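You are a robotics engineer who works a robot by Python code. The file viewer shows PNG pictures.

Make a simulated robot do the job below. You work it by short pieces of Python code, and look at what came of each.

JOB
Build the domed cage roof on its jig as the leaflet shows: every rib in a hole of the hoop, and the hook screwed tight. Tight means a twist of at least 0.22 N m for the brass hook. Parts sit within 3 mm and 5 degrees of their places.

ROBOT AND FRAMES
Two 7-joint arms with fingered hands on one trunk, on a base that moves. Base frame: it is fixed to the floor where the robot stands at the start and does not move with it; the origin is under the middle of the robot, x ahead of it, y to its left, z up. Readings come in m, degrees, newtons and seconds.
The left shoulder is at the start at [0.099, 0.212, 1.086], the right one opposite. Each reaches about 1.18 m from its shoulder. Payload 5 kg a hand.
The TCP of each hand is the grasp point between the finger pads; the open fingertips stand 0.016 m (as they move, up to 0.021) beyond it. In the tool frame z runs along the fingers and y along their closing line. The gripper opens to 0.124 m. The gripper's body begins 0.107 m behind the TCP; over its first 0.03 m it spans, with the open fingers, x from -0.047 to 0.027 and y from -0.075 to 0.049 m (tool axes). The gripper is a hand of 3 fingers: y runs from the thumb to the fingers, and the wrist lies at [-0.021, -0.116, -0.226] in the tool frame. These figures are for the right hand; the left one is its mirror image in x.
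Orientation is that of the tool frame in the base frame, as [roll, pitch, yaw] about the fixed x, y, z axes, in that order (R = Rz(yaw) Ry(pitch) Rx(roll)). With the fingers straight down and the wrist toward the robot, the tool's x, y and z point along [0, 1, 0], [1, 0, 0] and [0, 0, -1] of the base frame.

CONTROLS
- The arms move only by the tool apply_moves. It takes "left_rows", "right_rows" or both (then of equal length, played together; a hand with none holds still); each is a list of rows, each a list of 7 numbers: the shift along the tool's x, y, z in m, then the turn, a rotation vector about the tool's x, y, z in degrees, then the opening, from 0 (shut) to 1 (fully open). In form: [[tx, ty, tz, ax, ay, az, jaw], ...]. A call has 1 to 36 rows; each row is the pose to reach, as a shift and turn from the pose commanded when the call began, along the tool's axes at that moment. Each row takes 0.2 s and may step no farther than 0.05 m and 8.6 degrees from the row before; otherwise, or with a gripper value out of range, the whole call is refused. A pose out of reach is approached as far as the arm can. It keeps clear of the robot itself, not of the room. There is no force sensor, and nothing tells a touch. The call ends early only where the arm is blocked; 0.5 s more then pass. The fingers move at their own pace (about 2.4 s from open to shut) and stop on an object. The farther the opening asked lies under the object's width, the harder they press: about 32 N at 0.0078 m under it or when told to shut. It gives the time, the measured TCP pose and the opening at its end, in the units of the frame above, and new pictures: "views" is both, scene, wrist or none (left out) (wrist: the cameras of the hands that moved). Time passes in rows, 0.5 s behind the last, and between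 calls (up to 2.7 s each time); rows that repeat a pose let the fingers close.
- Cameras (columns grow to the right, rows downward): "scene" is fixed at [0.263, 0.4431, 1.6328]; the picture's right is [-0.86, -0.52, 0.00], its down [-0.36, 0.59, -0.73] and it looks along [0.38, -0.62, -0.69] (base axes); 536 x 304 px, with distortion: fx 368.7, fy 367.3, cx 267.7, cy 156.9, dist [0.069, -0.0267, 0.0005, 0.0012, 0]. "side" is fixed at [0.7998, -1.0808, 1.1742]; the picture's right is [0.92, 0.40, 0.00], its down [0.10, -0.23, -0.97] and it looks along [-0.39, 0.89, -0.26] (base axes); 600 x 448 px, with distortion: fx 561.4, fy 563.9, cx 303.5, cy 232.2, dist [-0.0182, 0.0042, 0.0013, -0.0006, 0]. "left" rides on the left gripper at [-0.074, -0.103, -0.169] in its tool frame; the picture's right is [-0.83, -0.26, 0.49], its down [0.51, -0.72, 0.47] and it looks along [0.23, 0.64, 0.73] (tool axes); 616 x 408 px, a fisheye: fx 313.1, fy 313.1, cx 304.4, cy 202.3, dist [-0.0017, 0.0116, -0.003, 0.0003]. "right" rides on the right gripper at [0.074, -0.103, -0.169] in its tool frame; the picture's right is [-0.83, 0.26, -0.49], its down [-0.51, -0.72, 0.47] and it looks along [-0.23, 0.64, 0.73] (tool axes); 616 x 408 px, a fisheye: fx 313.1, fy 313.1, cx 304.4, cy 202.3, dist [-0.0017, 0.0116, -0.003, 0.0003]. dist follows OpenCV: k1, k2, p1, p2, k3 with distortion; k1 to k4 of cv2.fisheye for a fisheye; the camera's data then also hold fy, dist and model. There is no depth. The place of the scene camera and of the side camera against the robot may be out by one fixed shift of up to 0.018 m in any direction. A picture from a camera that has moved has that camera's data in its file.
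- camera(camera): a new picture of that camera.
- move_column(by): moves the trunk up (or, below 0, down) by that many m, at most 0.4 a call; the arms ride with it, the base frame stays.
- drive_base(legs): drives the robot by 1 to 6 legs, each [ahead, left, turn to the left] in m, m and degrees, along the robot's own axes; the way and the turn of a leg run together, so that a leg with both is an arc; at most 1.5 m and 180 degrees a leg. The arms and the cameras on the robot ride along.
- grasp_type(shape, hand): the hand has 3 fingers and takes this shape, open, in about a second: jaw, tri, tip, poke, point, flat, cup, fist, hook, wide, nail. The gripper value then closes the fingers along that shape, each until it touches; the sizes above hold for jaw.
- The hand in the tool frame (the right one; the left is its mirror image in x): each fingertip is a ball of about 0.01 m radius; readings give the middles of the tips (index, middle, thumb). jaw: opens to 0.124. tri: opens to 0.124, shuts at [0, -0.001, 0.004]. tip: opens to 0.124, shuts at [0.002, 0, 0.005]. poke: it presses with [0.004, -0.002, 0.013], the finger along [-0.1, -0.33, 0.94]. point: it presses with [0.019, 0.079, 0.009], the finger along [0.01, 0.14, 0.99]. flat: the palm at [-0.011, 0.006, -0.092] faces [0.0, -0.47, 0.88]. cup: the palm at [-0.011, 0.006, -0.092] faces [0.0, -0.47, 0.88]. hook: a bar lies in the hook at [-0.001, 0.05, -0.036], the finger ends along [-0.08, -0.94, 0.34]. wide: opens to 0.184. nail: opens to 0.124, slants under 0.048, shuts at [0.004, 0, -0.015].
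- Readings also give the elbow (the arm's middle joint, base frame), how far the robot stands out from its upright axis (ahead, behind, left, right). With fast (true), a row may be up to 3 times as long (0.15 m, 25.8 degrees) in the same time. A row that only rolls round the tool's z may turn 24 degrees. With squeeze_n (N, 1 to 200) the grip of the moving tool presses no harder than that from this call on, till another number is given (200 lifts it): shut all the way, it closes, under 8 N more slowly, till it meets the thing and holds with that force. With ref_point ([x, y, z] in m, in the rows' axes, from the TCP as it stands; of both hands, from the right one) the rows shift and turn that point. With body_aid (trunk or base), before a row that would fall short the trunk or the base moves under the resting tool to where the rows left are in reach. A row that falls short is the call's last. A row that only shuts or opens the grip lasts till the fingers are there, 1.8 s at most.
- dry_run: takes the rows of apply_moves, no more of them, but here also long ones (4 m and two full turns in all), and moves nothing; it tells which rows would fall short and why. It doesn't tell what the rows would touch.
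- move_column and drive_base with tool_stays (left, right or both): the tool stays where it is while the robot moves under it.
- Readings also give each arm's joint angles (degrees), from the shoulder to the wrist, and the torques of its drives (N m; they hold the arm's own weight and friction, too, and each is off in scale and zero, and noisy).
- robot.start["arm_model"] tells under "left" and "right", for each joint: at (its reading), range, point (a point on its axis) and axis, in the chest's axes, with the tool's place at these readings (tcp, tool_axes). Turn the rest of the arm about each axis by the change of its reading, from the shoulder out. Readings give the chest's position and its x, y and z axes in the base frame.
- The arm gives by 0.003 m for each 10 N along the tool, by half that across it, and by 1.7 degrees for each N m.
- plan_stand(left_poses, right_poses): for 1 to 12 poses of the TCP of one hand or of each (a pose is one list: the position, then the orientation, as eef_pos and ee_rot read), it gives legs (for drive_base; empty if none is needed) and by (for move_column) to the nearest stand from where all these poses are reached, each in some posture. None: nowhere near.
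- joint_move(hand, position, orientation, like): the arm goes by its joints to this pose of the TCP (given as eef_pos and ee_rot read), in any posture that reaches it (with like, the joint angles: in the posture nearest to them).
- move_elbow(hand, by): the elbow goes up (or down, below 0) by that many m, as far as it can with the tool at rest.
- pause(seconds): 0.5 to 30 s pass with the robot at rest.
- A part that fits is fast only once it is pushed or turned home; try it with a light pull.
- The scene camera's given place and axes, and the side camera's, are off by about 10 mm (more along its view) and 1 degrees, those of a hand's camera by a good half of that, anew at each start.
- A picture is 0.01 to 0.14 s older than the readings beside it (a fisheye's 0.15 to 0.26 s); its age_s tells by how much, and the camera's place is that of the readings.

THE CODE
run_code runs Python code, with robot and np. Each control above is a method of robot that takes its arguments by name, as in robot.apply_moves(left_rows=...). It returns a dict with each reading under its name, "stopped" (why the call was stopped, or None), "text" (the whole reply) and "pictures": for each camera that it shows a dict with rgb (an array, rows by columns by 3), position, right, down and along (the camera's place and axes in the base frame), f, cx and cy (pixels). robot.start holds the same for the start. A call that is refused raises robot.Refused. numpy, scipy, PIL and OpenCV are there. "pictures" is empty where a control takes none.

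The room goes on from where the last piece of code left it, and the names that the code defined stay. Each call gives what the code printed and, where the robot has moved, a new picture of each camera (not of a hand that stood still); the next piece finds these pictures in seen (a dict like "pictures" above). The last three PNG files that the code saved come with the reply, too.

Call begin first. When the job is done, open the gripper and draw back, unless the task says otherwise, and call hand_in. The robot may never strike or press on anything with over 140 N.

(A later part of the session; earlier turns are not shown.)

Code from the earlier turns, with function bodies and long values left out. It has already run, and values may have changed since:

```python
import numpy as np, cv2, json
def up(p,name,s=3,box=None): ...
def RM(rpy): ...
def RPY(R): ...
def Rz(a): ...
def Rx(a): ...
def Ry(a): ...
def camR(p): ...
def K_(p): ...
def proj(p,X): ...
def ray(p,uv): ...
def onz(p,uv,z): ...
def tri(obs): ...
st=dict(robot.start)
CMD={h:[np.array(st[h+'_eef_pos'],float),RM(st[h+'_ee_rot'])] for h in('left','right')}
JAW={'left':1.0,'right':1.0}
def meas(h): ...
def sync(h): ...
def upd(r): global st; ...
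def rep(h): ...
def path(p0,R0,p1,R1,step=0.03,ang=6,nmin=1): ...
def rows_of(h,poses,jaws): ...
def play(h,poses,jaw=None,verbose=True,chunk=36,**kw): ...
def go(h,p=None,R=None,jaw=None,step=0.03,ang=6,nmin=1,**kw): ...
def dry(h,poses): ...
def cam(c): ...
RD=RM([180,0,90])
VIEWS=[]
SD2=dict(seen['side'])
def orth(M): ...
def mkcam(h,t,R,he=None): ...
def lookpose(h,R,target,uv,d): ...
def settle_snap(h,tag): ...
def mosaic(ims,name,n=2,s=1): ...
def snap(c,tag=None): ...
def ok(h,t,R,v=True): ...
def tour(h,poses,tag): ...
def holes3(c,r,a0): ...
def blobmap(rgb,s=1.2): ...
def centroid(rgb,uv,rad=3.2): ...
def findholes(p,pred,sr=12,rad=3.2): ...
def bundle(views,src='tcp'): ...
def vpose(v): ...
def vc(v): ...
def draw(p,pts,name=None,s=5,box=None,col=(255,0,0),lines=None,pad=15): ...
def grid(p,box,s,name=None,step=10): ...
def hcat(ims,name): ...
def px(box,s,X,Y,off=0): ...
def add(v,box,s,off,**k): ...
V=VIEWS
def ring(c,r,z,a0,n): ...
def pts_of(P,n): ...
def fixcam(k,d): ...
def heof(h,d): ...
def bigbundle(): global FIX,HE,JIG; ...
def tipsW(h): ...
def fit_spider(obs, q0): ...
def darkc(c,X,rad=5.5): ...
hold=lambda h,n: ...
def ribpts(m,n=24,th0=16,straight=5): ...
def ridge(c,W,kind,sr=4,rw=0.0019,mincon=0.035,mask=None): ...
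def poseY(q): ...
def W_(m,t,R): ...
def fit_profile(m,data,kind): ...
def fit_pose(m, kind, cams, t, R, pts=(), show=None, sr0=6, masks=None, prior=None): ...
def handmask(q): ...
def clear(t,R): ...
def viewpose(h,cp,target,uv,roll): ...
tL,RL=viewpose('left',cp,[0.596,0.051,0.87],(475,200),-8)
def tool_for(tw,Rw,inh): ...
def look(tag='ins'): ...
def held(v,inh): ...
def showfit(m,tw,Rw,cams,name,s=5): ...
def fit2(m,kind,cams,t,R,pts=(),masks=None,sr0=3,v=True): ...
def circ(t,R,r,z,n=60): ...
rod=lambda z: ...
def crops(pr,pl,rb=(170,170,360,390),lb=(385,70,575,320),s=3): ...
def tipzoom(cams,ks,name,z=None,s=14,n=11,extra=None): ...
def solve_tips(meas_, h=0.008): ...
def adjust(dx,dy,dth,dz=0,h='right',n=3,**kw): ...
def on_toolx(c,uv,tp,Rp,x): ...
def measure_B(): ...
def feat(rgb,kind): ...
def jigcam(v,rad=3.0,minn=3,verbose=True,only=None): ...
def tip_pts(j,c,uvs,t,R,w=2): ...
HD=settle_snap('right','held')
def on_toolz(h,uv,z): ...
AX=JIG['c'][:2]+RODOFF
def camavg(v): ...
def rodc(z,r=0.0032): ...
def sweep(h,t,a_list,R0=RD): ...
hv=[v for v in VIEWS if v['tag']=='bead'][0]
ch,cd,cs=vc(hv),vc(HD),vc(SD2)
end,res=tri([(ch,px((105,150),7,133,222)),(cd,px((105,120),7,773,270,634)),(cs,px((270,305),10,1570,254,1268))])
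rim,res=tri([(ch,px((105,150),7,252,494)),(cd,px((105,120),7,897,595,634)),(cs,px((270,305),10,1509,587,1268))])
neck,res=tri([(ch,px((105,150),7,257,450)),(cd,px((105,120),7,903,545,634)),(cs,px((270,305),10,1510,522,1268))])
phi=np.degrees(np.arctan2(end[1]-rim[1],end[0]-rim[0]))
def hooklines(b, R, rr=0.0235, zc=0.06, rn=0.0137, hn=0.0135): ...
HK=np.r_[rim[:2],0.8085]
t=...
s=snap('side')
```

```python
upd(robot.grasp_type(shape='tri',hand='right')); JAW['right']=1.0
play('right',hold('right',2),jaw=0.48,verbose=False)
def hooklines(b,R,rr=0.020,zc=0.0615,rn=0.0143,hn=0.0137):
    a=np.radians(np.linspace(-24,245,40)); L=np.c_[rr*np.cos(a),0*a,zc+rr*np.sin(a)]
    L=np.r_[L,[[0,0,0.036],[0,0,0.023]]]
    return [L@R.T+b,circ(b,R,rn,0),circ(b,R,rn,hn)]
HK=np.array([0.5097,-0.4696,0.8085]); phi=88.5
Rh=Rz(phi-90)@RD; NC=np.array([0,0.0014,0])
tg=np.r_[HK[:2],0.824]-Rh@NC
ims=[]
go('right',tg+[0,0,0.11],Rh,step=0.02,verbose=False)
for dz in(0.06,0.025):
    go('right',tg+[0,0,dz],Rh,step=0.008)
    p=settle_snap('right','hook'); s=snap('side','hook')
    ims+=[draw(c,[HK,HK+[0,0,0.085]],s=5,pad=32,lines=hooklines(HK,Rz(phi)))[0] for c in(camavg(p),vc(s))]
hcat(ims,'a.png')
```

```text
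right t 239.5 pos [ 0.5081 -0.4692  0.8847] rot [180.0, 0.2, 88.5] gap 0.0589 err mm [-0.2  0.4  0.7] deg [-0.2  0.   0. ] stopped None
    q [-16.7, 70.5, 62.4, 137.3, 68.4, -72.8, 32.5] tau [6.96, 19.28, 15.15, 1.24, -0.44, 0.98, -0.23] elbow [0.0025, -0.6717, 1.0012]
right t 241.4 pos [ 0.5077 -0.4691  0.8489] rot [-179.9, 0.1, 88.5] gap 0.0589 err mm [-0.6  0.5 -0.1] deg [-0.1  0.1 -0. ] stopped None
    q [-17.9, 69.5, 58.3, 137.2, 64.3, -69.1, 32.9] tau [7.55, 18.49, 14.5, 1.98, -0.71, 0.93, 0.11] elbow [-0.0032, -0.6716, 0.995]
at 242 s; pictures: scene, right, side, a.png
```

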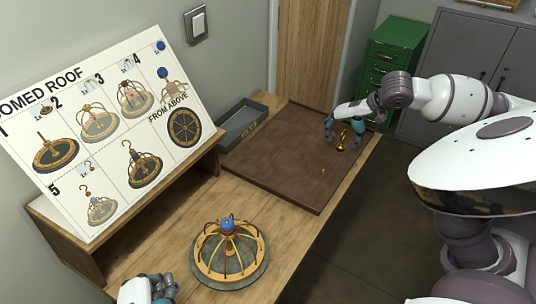

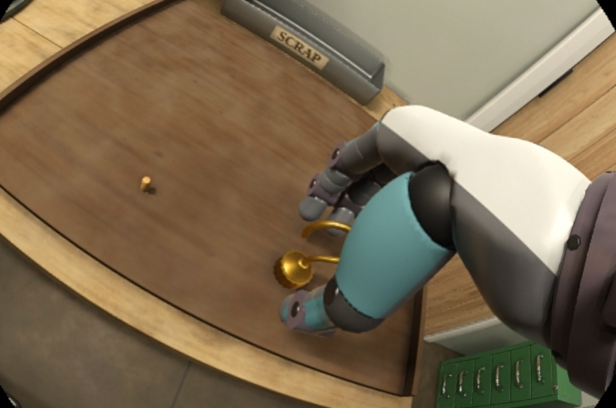

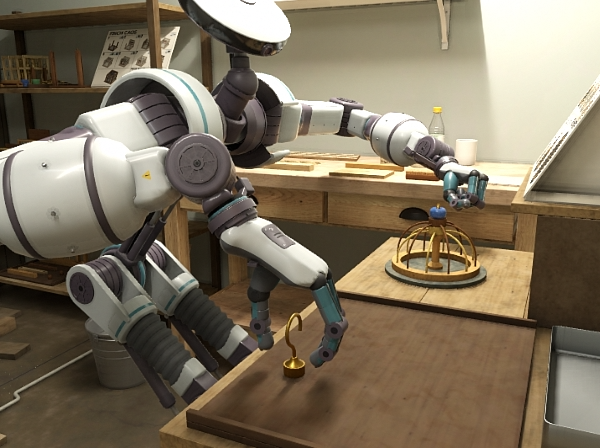

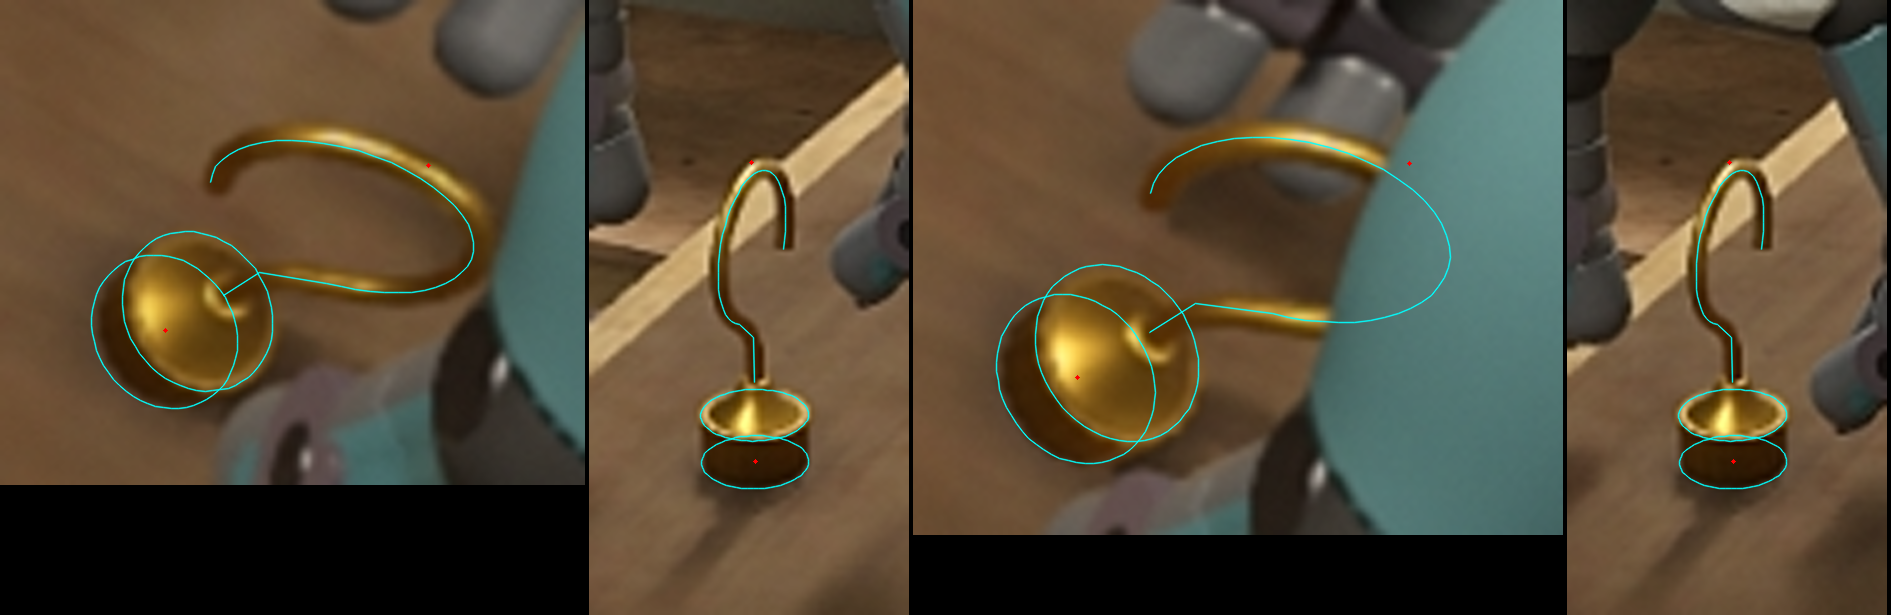

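```python
go('right',tg+[0,0,0.008],Rh,step=0.006,jaw=0.36,verbose=False)
go('right',tg+[0,0,-0.0003],Rh,step=0.002)
p=settle_snap('right','hook'); s=snap('side','hook'); PRE_H=p; PRE_Hs=s
print(st['right_fingertips'])
T=tipsW('right')
hcat([draw(c,np.r_[T,[HK,HK+[0,0,0.085]]],s=7,pad=22,lines=hooklines(HK,Rz(phi)))[0] for c in(camavg(p),vc(s))],'a.png')
```

```text
right t 244.3 pos [ 0.5085 -0.469   0.8249] rot [180.0, 0.1, 88.5] gap 0.0453 err mm [0.2 0.6 1.2] deg [-0.1  0.   0. ] stopped None
    q [-18.5, 69.0, 54.0, 136.7, 60.6, -66.0, 33.4] tau [5.62, 20.13, 14.42, 3.81, -0.3, 0.34, -0.19] elbow [-0.0073, -0.6683, 0.9971]
[[0.011, 0.0329, 0.0052], [-0.0128, 0.0324, 0.005], [-0.0004, -0.0325, 0.0024]]
at 245 s; pictures: scene, right, side, a.png
```

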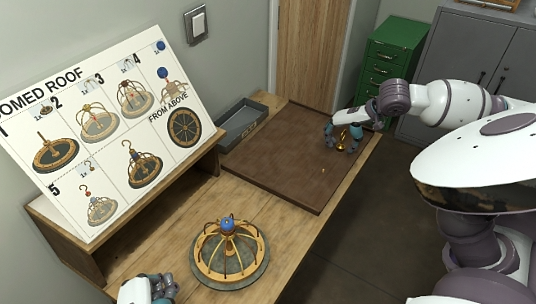

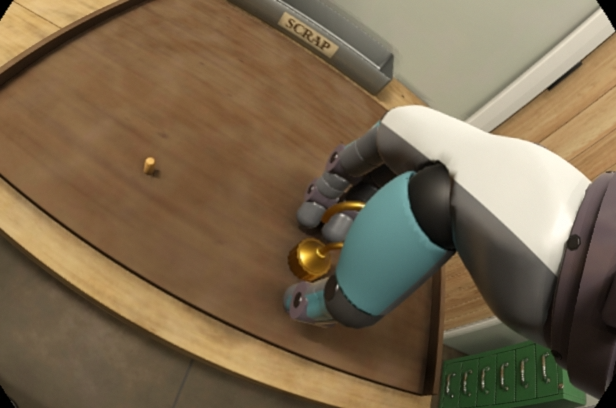

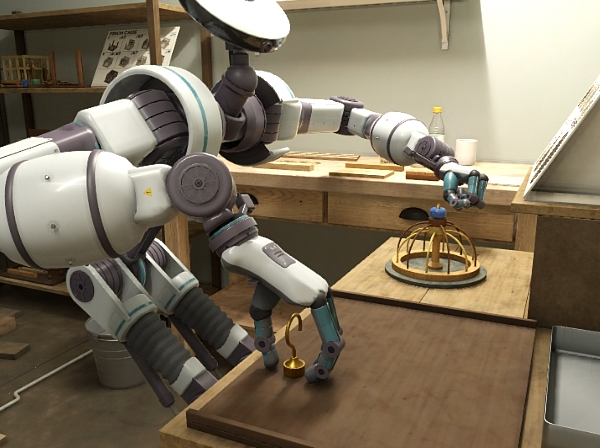

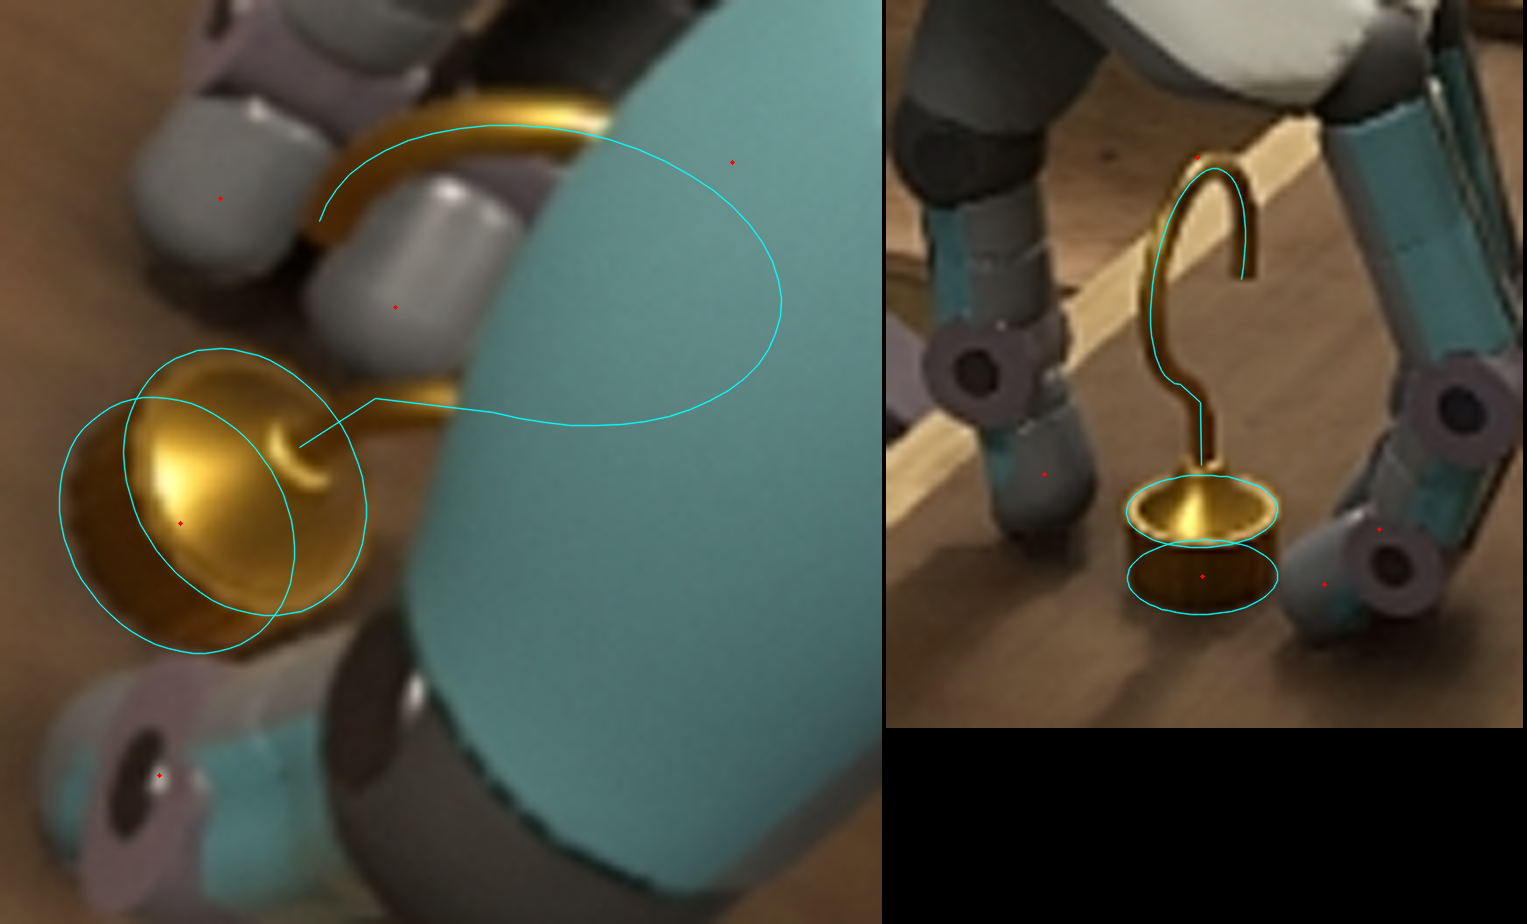

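```python
go('right',tg+[0,0,-0.0014],Rh,step=0.002,verbose=False)
play('right',hold('right',3),jaw=[0.31,0.27,0.24],squeeze_n=6,verbose=False); print(st['right_fingertips'])
play('right',hold('right',3),jaw=0.0,squeeze_n=6); print(st['right_fingertips'])
play('right',hold('right',3),jaw=0.0,squeeze_n=15); print(st['right_fingertips'])
go('right',CMD['right'][0]+[0,0,0.03],step=0.005); print(st['right_fingertips'])
HH=settle_snap('right','held'); HHs=snap('side','held')
b=HK+[0,0,0.03]
hcat([draw(c,np.r_[tipsW('right'),[b,b+[0,0,0.085]]],s=7,pad=22,lines=hooklines(b,Rz(phi)))[0] for c in(camavg(HH),vc(HHs))],'a.png')
```

```text
[[0.0128, 0.0225, 0.0037], [-0.0134, 0.0217, 0.0038], [0.0006, -0.0214, 0.003]]
right t 248.2 pos [ 0.5083 -0.4687  0.8246] rot [180.0, 0.1, 88.5] gap 0.0246 err mm [-0.   0.9  2. ] deg [-0.1  0.   0. ] stopped None
    q [-18.5, 69.0, 54.0, 136.8, 60.6, -65.9, 33.5] tau [5.27, 18.47, 11.35, 2.78, -0.32, 0.52, -0.31] elbow [-0.008, -0.6663, 0.9983]
[[0.0119, 0.0212, 0.0058], [-0.0124, 0.0211, 0.0032], [0.0012, -0.0196, 0.0026]]
right t 248.9 pos [ 0.5086 -0.468   0.8243] rot [-179.9, 0.1, 88.5] gap 0.0225 err mm [0.3 1.6 1.7] deg [-0.1  0.1 -0. ] stopped None
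    q [-18.5, 69.0, 54.0, 136.8, 60.6, -66.0, 33.5] tau [5.4, 19.55, 12.77, 1.67, -0.52, 0.41, -0.11] elbow [-0.008, -0.6663, 0.9983]
[[0.0121, 0.0203, 0.0046], [-0.0136, 0.0201, 0.0044], [0.0013, -0.019, 0.0029]]
right t 250.5 pos [ 0.5081 -0.4683  0.8533] rot [180.0, 0.1, 88.5] gap 0.0199 err mm [-0.2  1.3  0.7] deg [-0.1  0.   0. ] stopped None
    q [-17.0, 69.2, 57.0, 137.1, 63.9, -69.2, 32.7] tau [8.52, 21.43, 15.77, 3.95, -0.69, 0.85, 0.05] elbow [-0.0062, -0.669, 0.9996]
[[0.0131, 0.0191, 0.0052], [-0.0122, 0.0205, 0.0047], [0.0013, -0.019, 0.0029]]
at 251 s; pictures: scene, right, side, a.png
```

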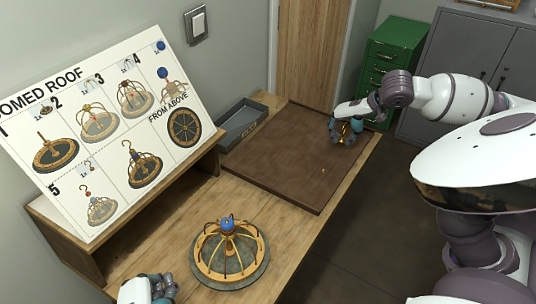

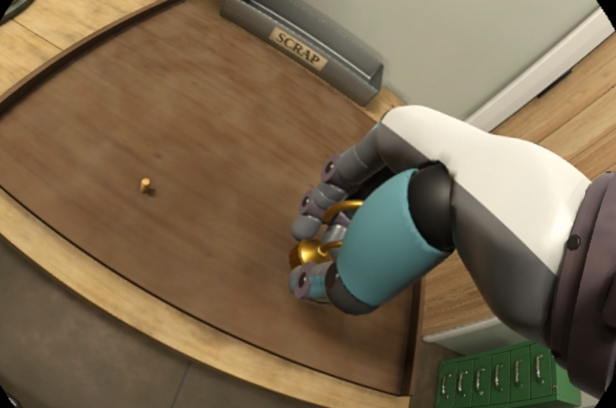

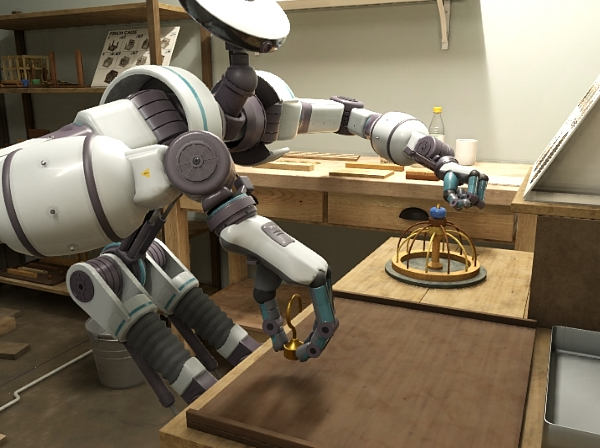

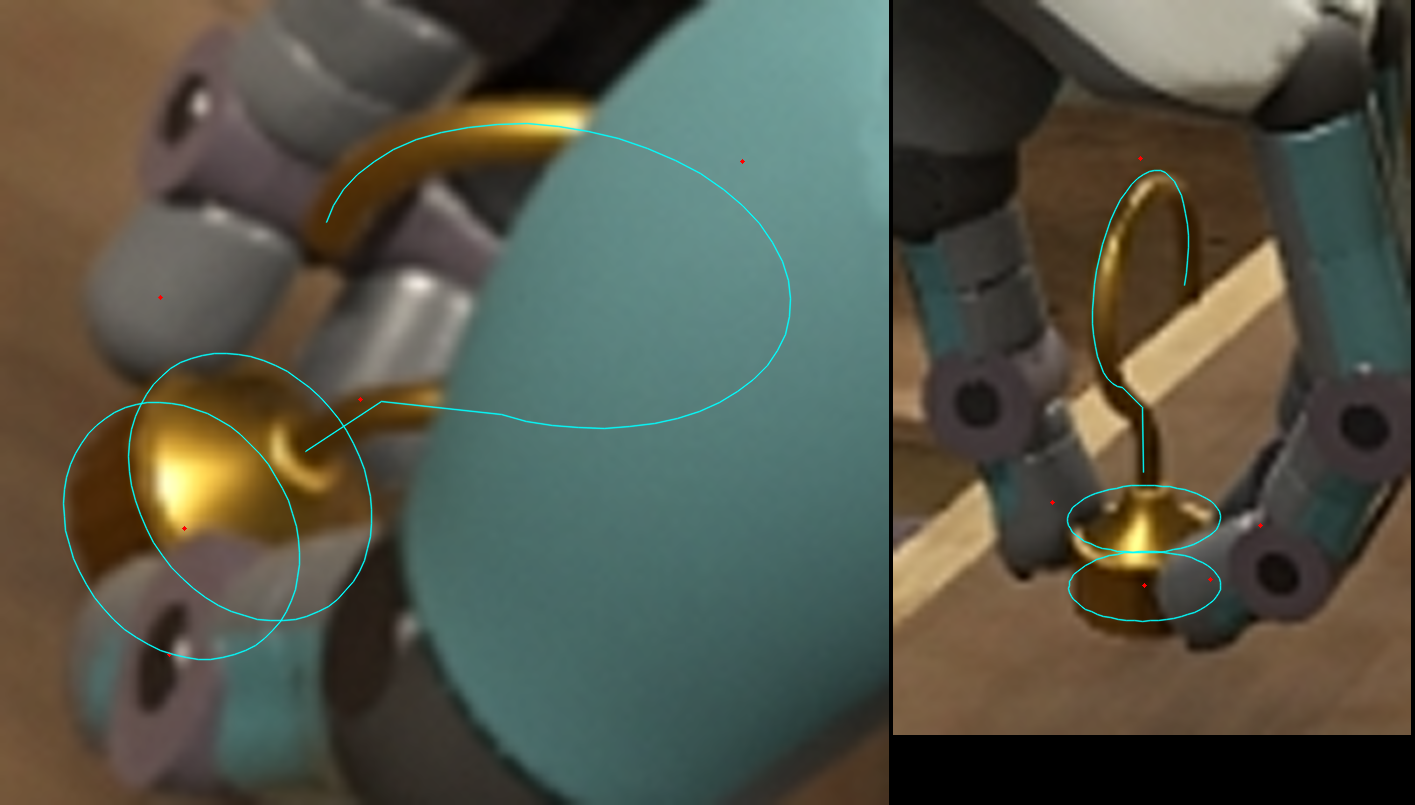

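```python
upd(robot.pause(seconds=5)); H2=snap('right','held'); H2s=snap('side','held'); print(st['right_fingertips'],st['right_finger_gap'])
hcat([grid(v,(280,190,370,290),6) for v in(PRE_H,HH,H2)],'a.png')
hcat([grid(PRE_Hs,(260,305,330,390),8),grid(HHs,(260,285,330,370),8),grid(H2s,(260,285,330,370),8)],'b.png')
```

```text
[[0.0115, 0.0192, 0.0053], [-0.0122, 0.0205, 0.0047], [0.0021, -0.0188, 0.0026]] 0.0201
at 256 s; pictures: scene, side, a.png, b.png
```

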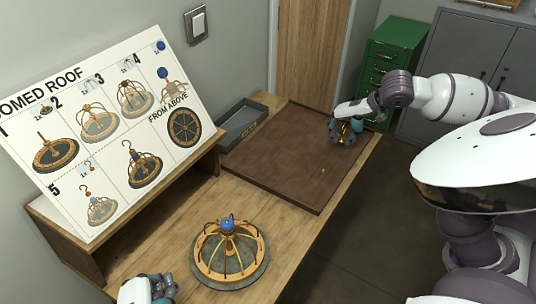

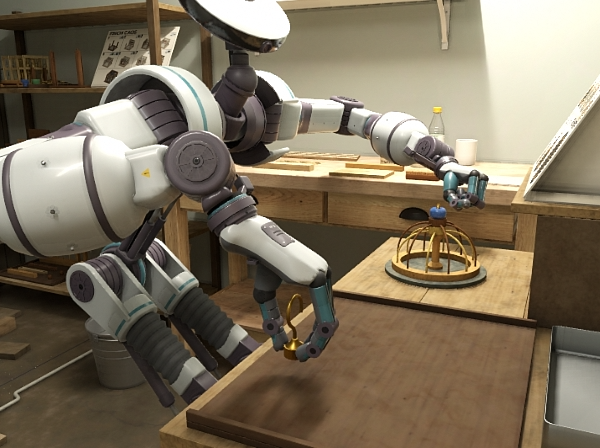

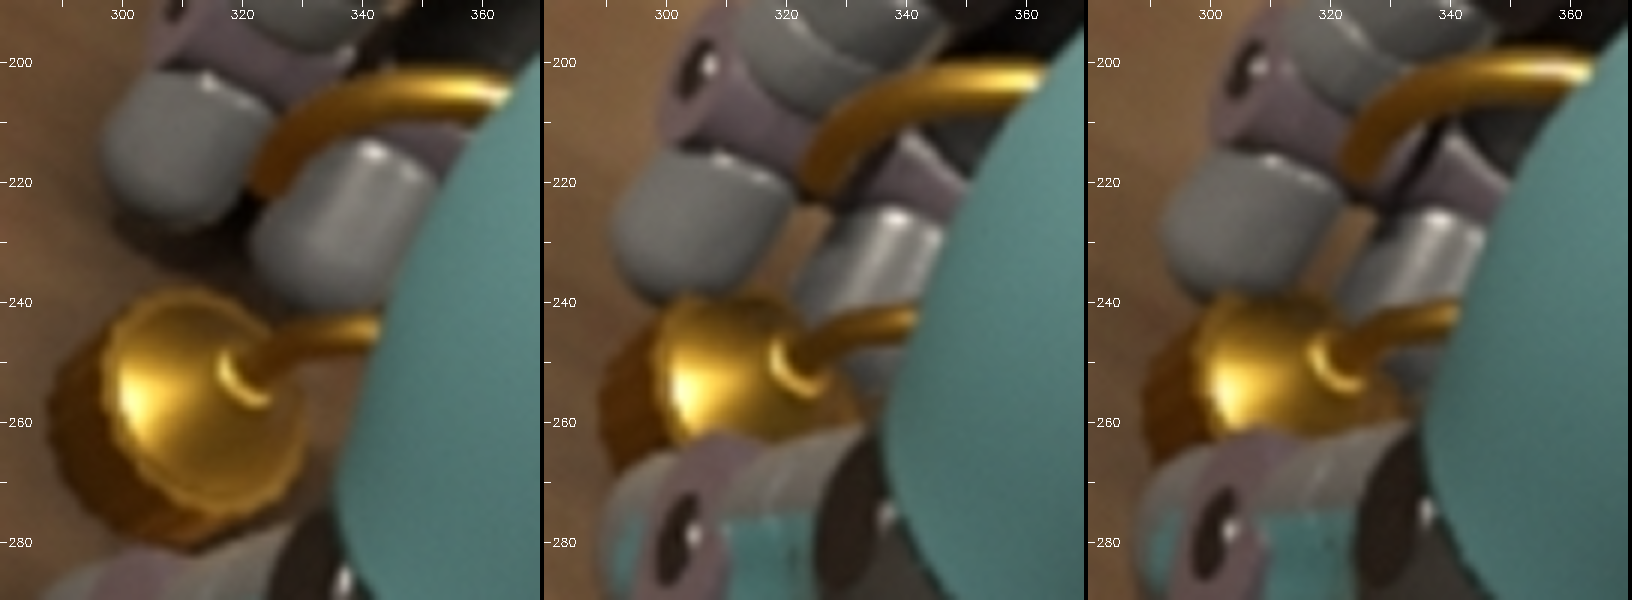

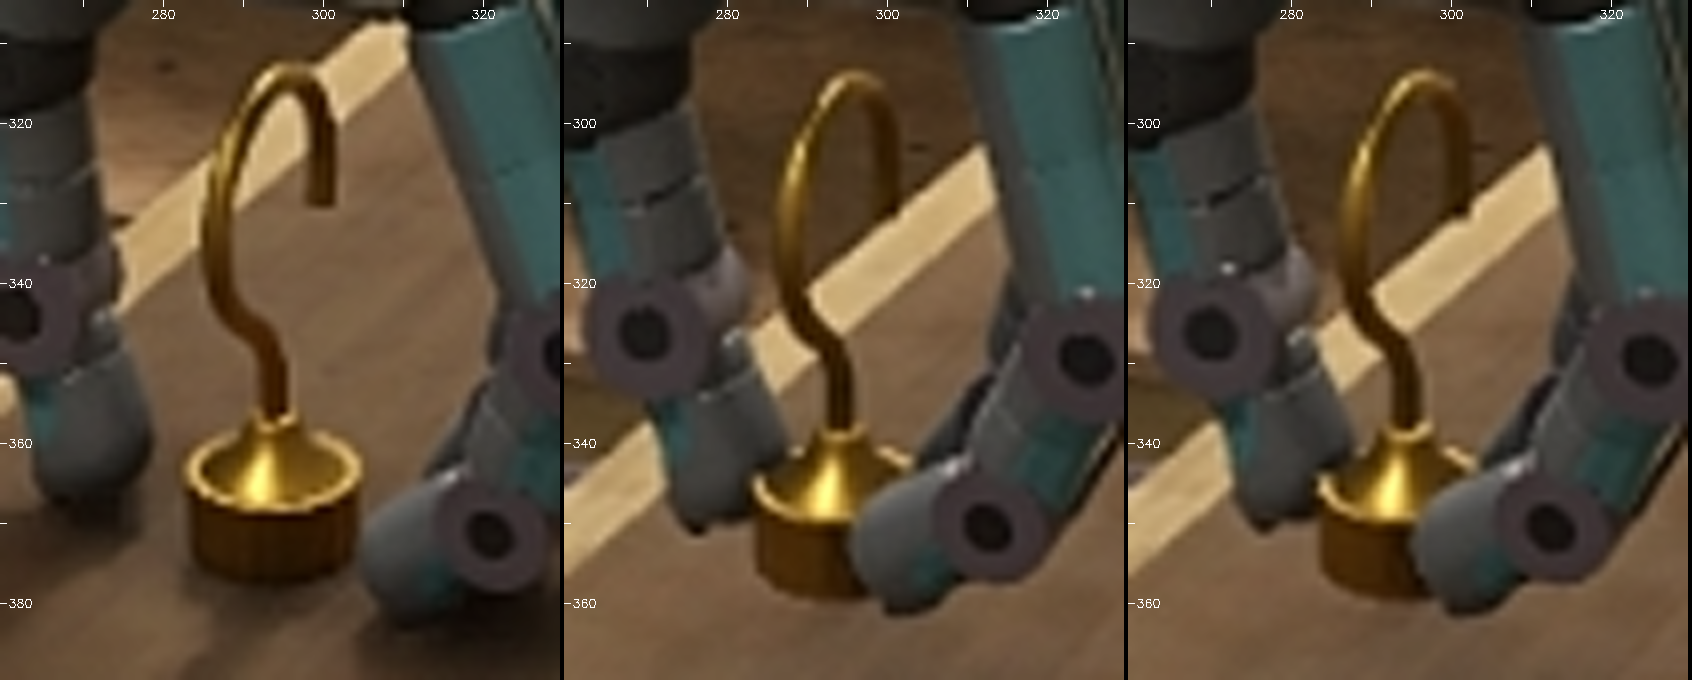

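```python
cs=vc(SD2)
print('bucket foot',onz(cs,[(122,388)],0),'bench leg foot',onz(vc(VIEWS[16]),[(66,66)],0),'bucket',onz(vc(VIEWS[16]),[(25,80)],0))
print('shelf feet',onz(cs,[(15,335),(60,330)],0))
print('bench left corner',onz(cs,[(172,168),(290,160),(350,160),(435,152),(393,160)],0.886))
print('robot feet',onz(vc(V[6]),[(580,232),(555,190)],0.03))
print(st['stands out'],st['robot x, y, heading'])
grid(SD2,(0,0,300,448),3,'a.png')
```

```text
bucket foot [[-0.7067  0.4934  0.    ]] bench leg foot [[-0.5937  0.7828  0.    ]] bucket [[-0.6734  0.5558  0.    ]]
shelf feet [[-1.5444  0.6831  0.    ]
 [-1.3835  0.8155  0.    ]]
bench left corner [[-0.4887  0.6265  0.886 ]
 [-0.1751  0.9937  0.886 ]
 [ 0.053   1.0815  0.886 ]
 [ 0.3182  1.4921  0.886 ]
 [ 0.2151  1.1449  0.886 ]]
robot feet [[ 0.0184  0.1205  0.03  ]
 [ 0.0584 -0.0811  0.03  ]]
[0.674, 0.295, 0.768, 0.757] [0.0004, -0.0016, 0.1]
at 256 s; pictures: a.png
```

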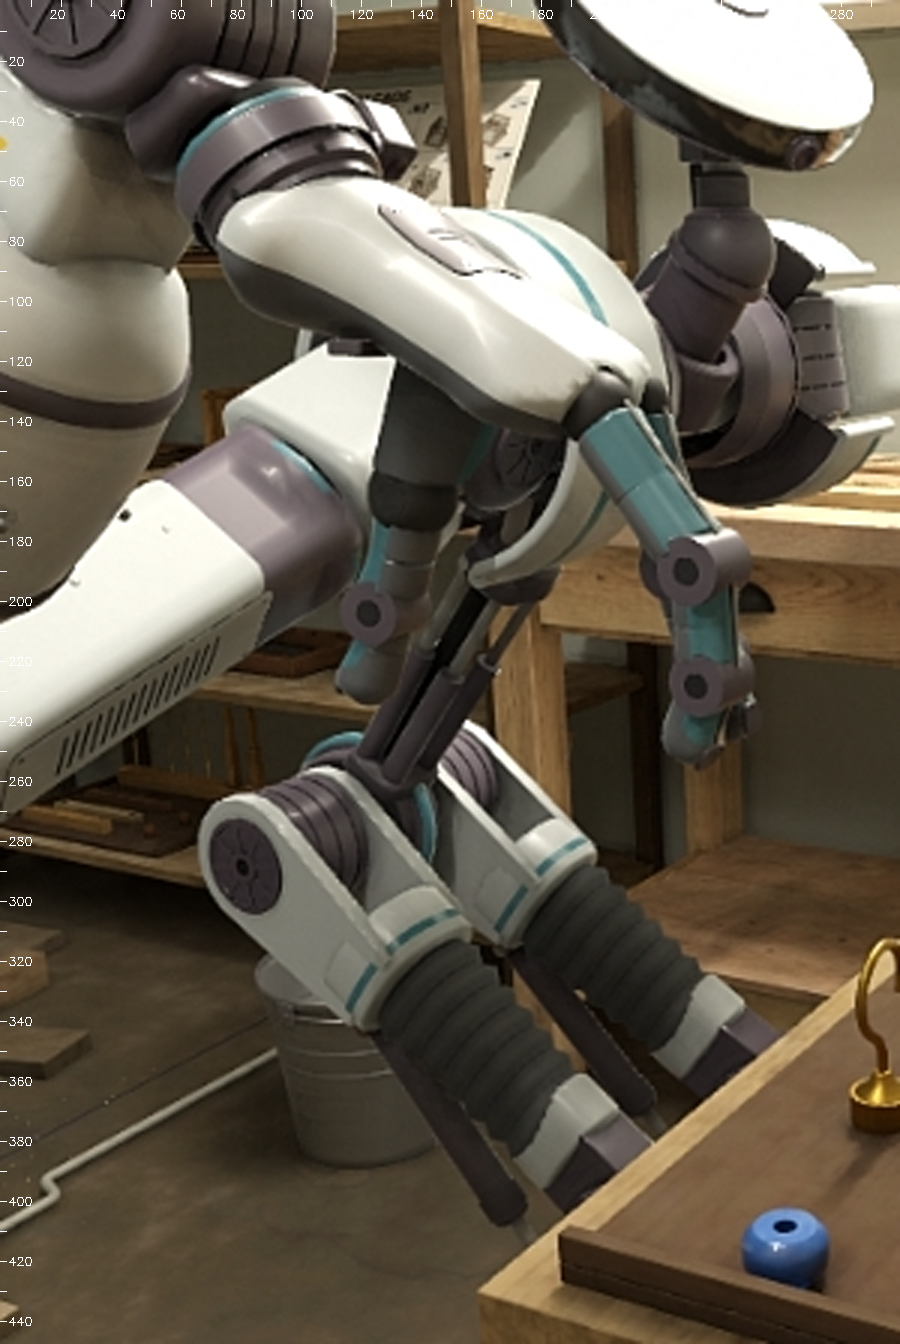

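```python
go('right',[0.51,-0.47,0.95],step=0.015,verbose=False)
go('right',[0.53,-0.42,1.05],Rz(10)@RD,step=0.02)
go('left',tL+[0,0.06,0.12],RL,step=0.015)
pre={h:(CMD[h][0].copy(),CMD[h][1].copy()) for h in CMD}; b0=np.array(st['robot x, y, heading'])
r=upd(robot.drive_base(legs=[[0,0,25],[-0.06,0,0]])); print(r['text'])
```

```text
right t 259.3 pos [ 0.5294 -0.4191  1.0506] rot [-179.9, 0.1, 99.9] gap 0.0197 err mm [-0.6  0.9  0.6] deg [-0.1  0.1 -0.1] stopped None
    q [-3.9, 84.2, 69.1, 131.6, 89.1, -82.5, 27.8] tau [13.75, 24.42, 14.21, -2.38, -0.68, 1.08, -0.18] elbow [0.0974, -0.6898, 1.0798]
left t 261.6 pos [0.6275 0.2952 0.9979] rot [153.8, 27.6, 54.8] gap 0.0 err mm [-0.9  0.8 -0.8] deg [-0.   0.   0.2] stopped None
    q [118.3, 91.4, -80.0, 123.7, 122.1, -30.1, -3.1] tau [16.13, 4.09, 16.8, -1.74, -0.43, 1.82, 0.21] elbow [0.1207, 0.6932, 1.1038]
t: 264.5
left_eef_pos: [0.3947, 0.5048, 0.998]
left_ee_rot: [153.8, 27.5, 79.4]
left_finger_gap: 0.0
left_shape: fist
left_fingertips: [[-0.0087, -0.0068, -0.0695], [0.0143, -0.0089, -0.0702], [-0.0272, 0.0195, -0.0228]]
left_joint angles: [118.4, 91.4, -80.0, 123.7, 122.1, -30.1, -3.2]
left_joint torques: [15.01, 5.65, 16.48, -2.25, -0.15, 1.64, 0.4]
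left_elbow: [-0.2313, 0.6544, 1.1026]
right_eef_pos: [0.603, -0.184, 1.0504]
right_ee_rot: [-180.0, 0.0, 124.4]
right_finger_gap: 0.0194
right_shape: tri
right_fingertips: [[0.0115, 0.0192, 0.0053], [-0.0122, 0.0205, 0.0047], [0.0011, -0.0182, 0.0027]]
right_joint angles: [-3.9, 84.1, 69.1, 131.5, 89.1, -82.5, 27.8]
right_joint torques: [13.09, 25.3, 13.38, -3.49, -0.53, 0.88, 0.08]
right_elbow: [0.3225, -0.6139, 1.08]
trunk travel left (down, up): [-0.289, 0.274]
robot x, y, heading: [-0.0543, -0.0248, 24.5]
stands out: [0.675, 0.295, 0.77, 0.773]
chest position: [0.0182, 0.0095, 1.1115]
chest axes: [[0.7398, 0.3391, -0.5812], [-0.4166, 0.9091, 0.0001], [0.5284, 0.2421, 0.8138]]
at 264 s; pictures: scene, right, left, side
```

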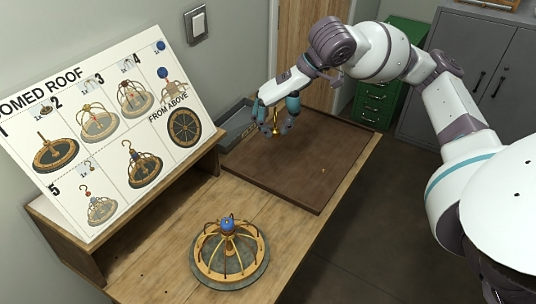

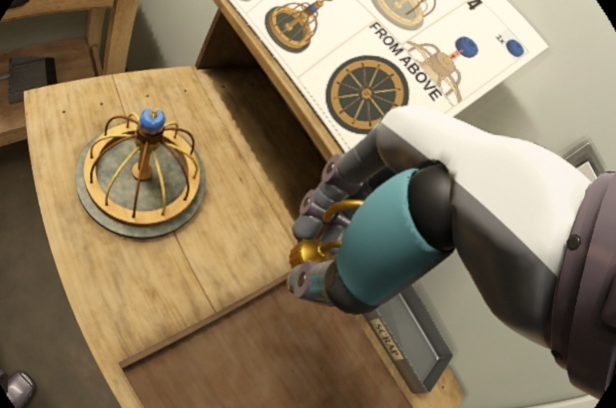

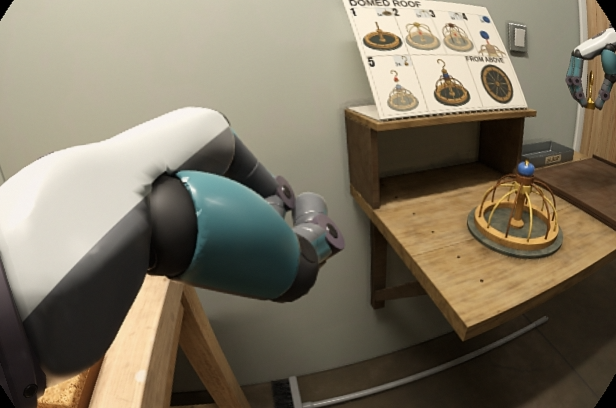

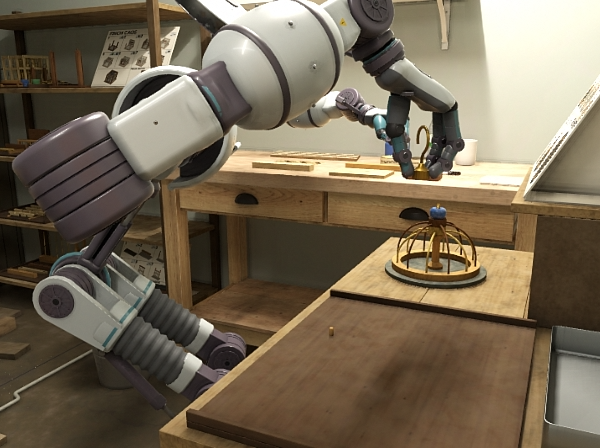

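```python
dth=24.6
tr=np.mean([meas(h)[0]-Rz(dth)@pre[h][0] for h in('left','right')],0); tr[2]=0; print(tr,[meas(h)[0]-Rz(dth)@pre[h][0] for h in('left','right')])
CMD['right']=[Rz(dth)@pre['right'][0]+tr,Rz(dth)@pre['right'][1]]
CMD['left']=[Rz(dth)@pre['left'][0]+tr,Rz(dth)@pre['left'][1]]
if ok('left',tL+[0,0.06,0.12],RL) and ok('left',tL,RL):
    go('left',tL+[0,0.06,0.12],RL,step=0.025)
    for f_ in(0.5,0.0):
        go('left',tL+f_*np.array([0,0.06,0.12]),RL,step=0.015)
        if st['left_elbow'][2]<1.03 and st['left_elbow'][1]>0.55: print('elbow low'); break
sweep('right',[0.596,0.051,0.965],[42,100,130,150,100,50,20,0,-20,-40,-60,-80,-90])
```

```text
[-0.0539 -0.0236  0.    ] [array([-0.0542, -0.0245, -0.0007]), array([-0.0537, -0.0227,  0.0004])]
left t 267.5 pos [0.6271 0.2936 0.9995] rot [153.6, 27.4, 54.5] gap 0.0 err mm [-1.3 -0.8  0.8] deg [ 0.  -0.3  0. ] stopped None
    q [118.9, 49.6, -78.8, 102.7, 120.1, -36.4, -5.9] tau [35.64, 3.26, 17.34, 0.41, -0.11, 1.84, 0.34] elbow [0.1059, 0.6567, 1.0683]
left t 269.0 pos [0.6271 0.2649 0.9384] rot [153.4, 27.4, 54.5] gap 0.0 err mm [-1.3  0.5 -0.3] deg [-0.1 -0.4  0.1] stopped None
    q [115.9, 48.3, -82.0, 104.7, 116.1, -30.6, -5.2] tau [36.79, 4.42, 17.42, -0.35, -0.2, 1.78, 0.22] elbow [0.1159, 0.6529, 1.046]
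left t 270.4 pos [0.627  0.2331 0.8776] rot [153.4, 27.4, 54.5] gap 0.0 err mm [-1.4 -1.3 -1.1] deg [-0.1 -0.4  0.1] stopped None
    q [112.8, 46.2, -85.4, 105.5, 111.6, -25.1, -4.3] tau [35.43, 5.46, 17.47, 0.4, -0.32, 1.65, 0.16] elbow [0.1269, 0.6435, 1.0213]
elbow low
[0.596, 0.051, 0.965] [42, 100, 130, 150, 100, 50, 20, 0, -20, -40, -60, -80, -90] right hand would fall short: row 13 (row 13: joint 1, 7 at its end (1 is at the shoulder); short by 0.002 m and 3.0 degrees; another posture of the arm reaches the last pose; with body_aid the robot looks for a place from which the rows are in reach)
at 270 s; pictures: scene, left, side
```

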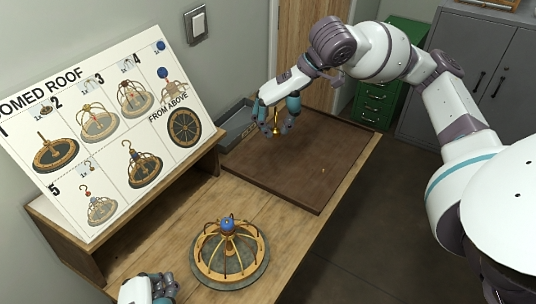

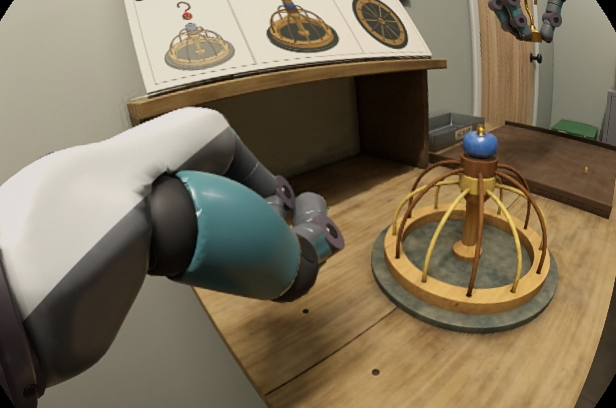

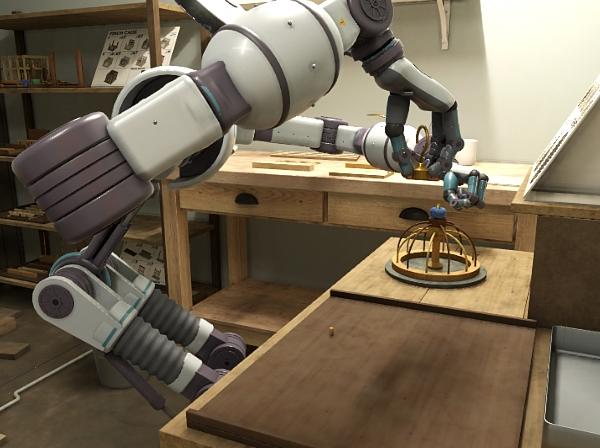

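```python
upd(robot.move_elbow(hand='left',by=0.07)); rep('left')
NB=np.array([0.0,0.0024,0.0165])  # middle of the nut's underside in the tool frame (first guess)
def nutpose(a,z,ax=None,nb=None,Rt=None):
    R=Rz(a)@RD if Rt is None else Rz(a)@Rt; return np.r_[AX if ax is None else ax,z]-R@(NB if nb is None else nb),R
t,R=nutpose(25,0.953)
go('right',[t[0],t[1],1.03],R,step=0.02,verbose=False)
go('right',t,R,step=0.01); print(st['right_fingertips'])
pr,pl=look('hook'); sd=snap('side','hook')
hcat([grid(pr,(240,190,380,330),6),grid(pl,(430,10,540,180),6)],'a.png'); A25=(pr,pl,sd)
```

```text
left t 271.7 pos [0.6268 0.2332 0.8777] rot [153.4, 27.4, 54.5] gap 0.0 err mm [-1.6 -1.2 -1. ] deg [-0.1 -0.4  0.1] stopped None
    q [126.4, 45.5, -103.3, 105.5, 133.3, -16.3, -20.0] tau [36.35, -0.12, 16.54, -0.5, -0.55, 1.41, 0.26] elbow [0.1389, 0.6488, 1.0989]
right t 276.4 pos [0.5956 0.0499 0.9692] rot [-180.0, 0.0, 114.9] gap 0.02 err mm [ 2.  -0.8 -0.3] deg [-0.   0.  -0.1] stopped None
    q [-17.4, 118.2, 62.4, 135.0, 69.9, -70.8, 76.5] tau [27.45, 12.18, 15.19, -3.17, -1.26, 0.18, 0.0] elbow [0.4835, -0.4557, 1.2402]
[[0.012, 0.0193, 0.0057], [-0.0118, 0.02, 0.006], [0.0005, -0.0177, 0.0029]]
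at 277 s; pictures: scene, right, side, a.png
```

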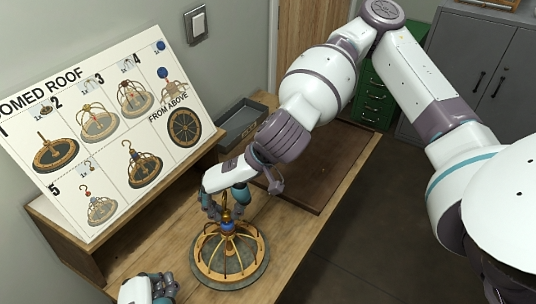

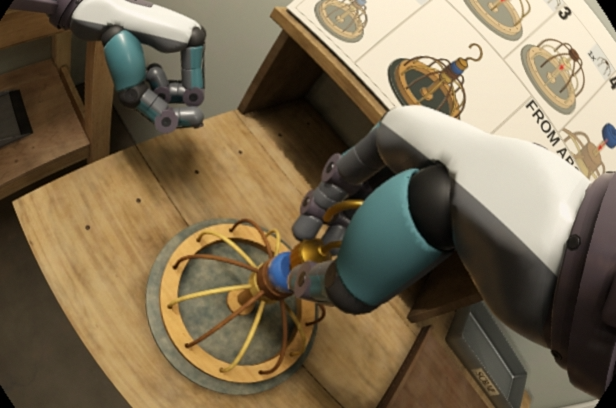

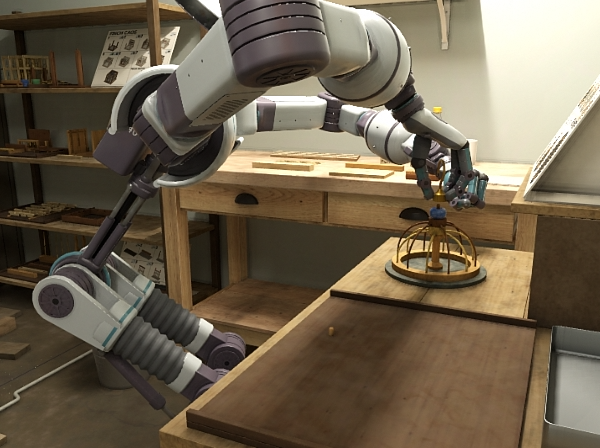

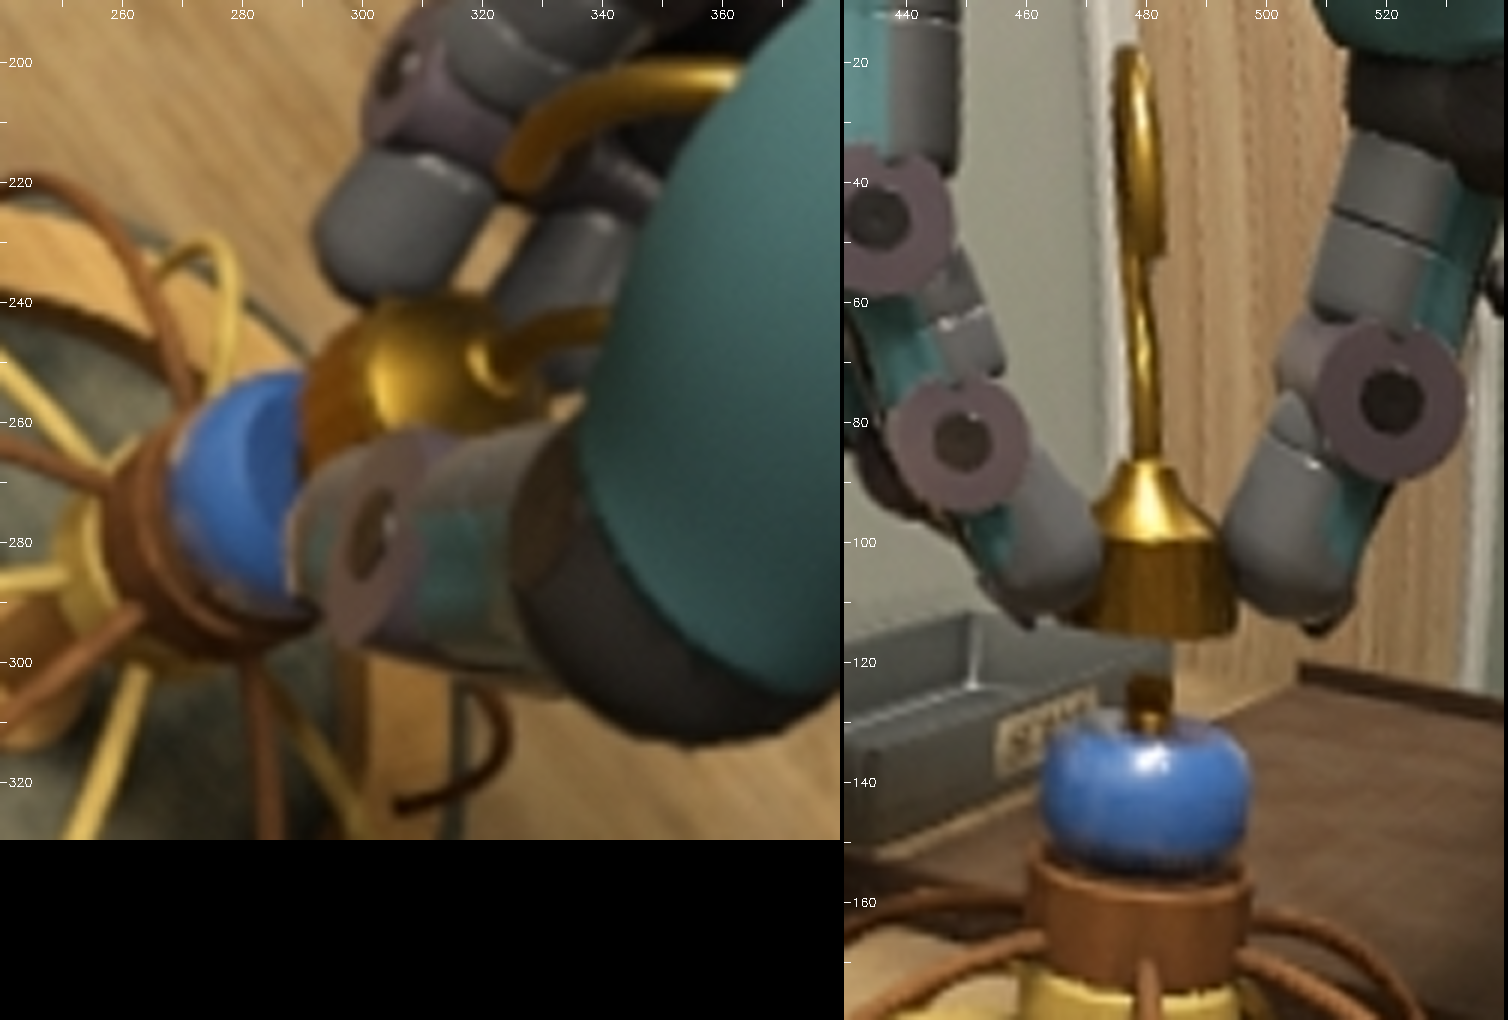

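```python
def turn(a0,a1,z0,z1=None,dstep=6,jaw=None,**kw):
    z1=z0 if z1 is None else z1; n=int(np.ceil(abs(a1-a0)/dstep))
    ps=[nutpose(a0+(a1-a0)*i/n,z0+(z1-z0)*i/n) for i in range(1,n+1)]
    return play('right',ps,jaw,**kw)
HOV={25:A25}
a=25
for a1 in(-20,-68):
    turn(a,a1,0.953); a=a1; pr,pl=look('hook'); HOV[a]=(pr,pl,snap('side','hook'))
for a1 in(70,112,145):
    turn(a,a1,0.953); a=a1; pr,pl=look('hook'); HOV[a]=(pr,pl,snap('side','hook'))
ACUR=a
hcat([grid(HOV[k][1],(445,10,520,160),4) for k in sorted(HOV)],'a.png')
hcat([grid(HOV[k][2],(415,140,465,225),6) for k in sorted(HOV)],'b.png')
hcat([grid(HOV[k][0],(255,195,355,315),3) for k in sorted(HOV)],'c.png')
```

```text
right t 279.0 pos [0.5934 0.0509 0.9687] rot [180.0, 0.2, 69.8] gap 0.02 err mm [-0.1 -1.6 -0.8] deg [-0.2  0.1 -0.2] stopped None
    q [-18.0, 132.7, 62.5, 131.3, 77.8, -95.5, 123.1] tau [33.1, 8.13, 14.75, -4.12, -1.34, -0.72, 0.02] elbow [0.5195, -0.356, 1.2953]
right t 281.5 pos [0.5955 0.0545 0.9698] rot [179.6, -0.1, 21.9] gap 0.02 err mm [0.6 0.6 0.3] deg [-0.3 -0.2 -0.1] stopped None
    q [-20.0, 143.2, 61.3, 118.1, 101.4, -108.4, 163.6] tau [37.9, 4.48, 14.29, -4.02, -0.64, -1.56, 0.1] elbow [0.5416, -0.2712, 1.3121]
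right t 287.1 pos [0.5957 0.0489 0.9693] rot [179.9, 0.1, 159.8] gap 0.0218 err mm [ 0.7 -0.5 -0.2] deg [ 0.1 -0.1 -0.2] stopped None
    q [-20.0, 111.6, 63.8, 126.9, 95.5, -51.4, 13.1] tau [27.81, 12.76, 16.41, -2.27, -0.25, 1.11, 0.06] elbow [0.462, -0.4959, 1.2035]
right t 289.5 pos [0.5965 0.0481 0.9689] rot [180.0, 0.1, -158.3] gap 0.0208 err mm [-0.2 -1.4 -0.6] deg [ 0.  -0.1 -0.3] stopped None
    q [-27.7, 116.0, 70.4, 114.2, 127.6, -61.6, -45.6] tau [31.71, 11.59, 16.33, -3.05, 0.93, 0.32, -0.03] elbow [0.4967, -0.4668, 1.1891]
right t 291.7 pos [0.5981 0.0492 0.9687] rot [179.7, -0.1, -125.1] gap 0.0208 err mm [ 0.4 -1.1 -0.8] deg [ 0.1  0.3 -0.1] stopped None
    q [-32.6, 123.5, 73.9, 104.8, 138.2, -79.6, -77.4] tau [37.03, 6.86, 18.22, -1.69, 1.17, -0.11, -0.01] elbow [0.5295, -0.4083, 1.1922]
at 292 s; pictures: scene, right, side, a.png, b.png, c.png
```

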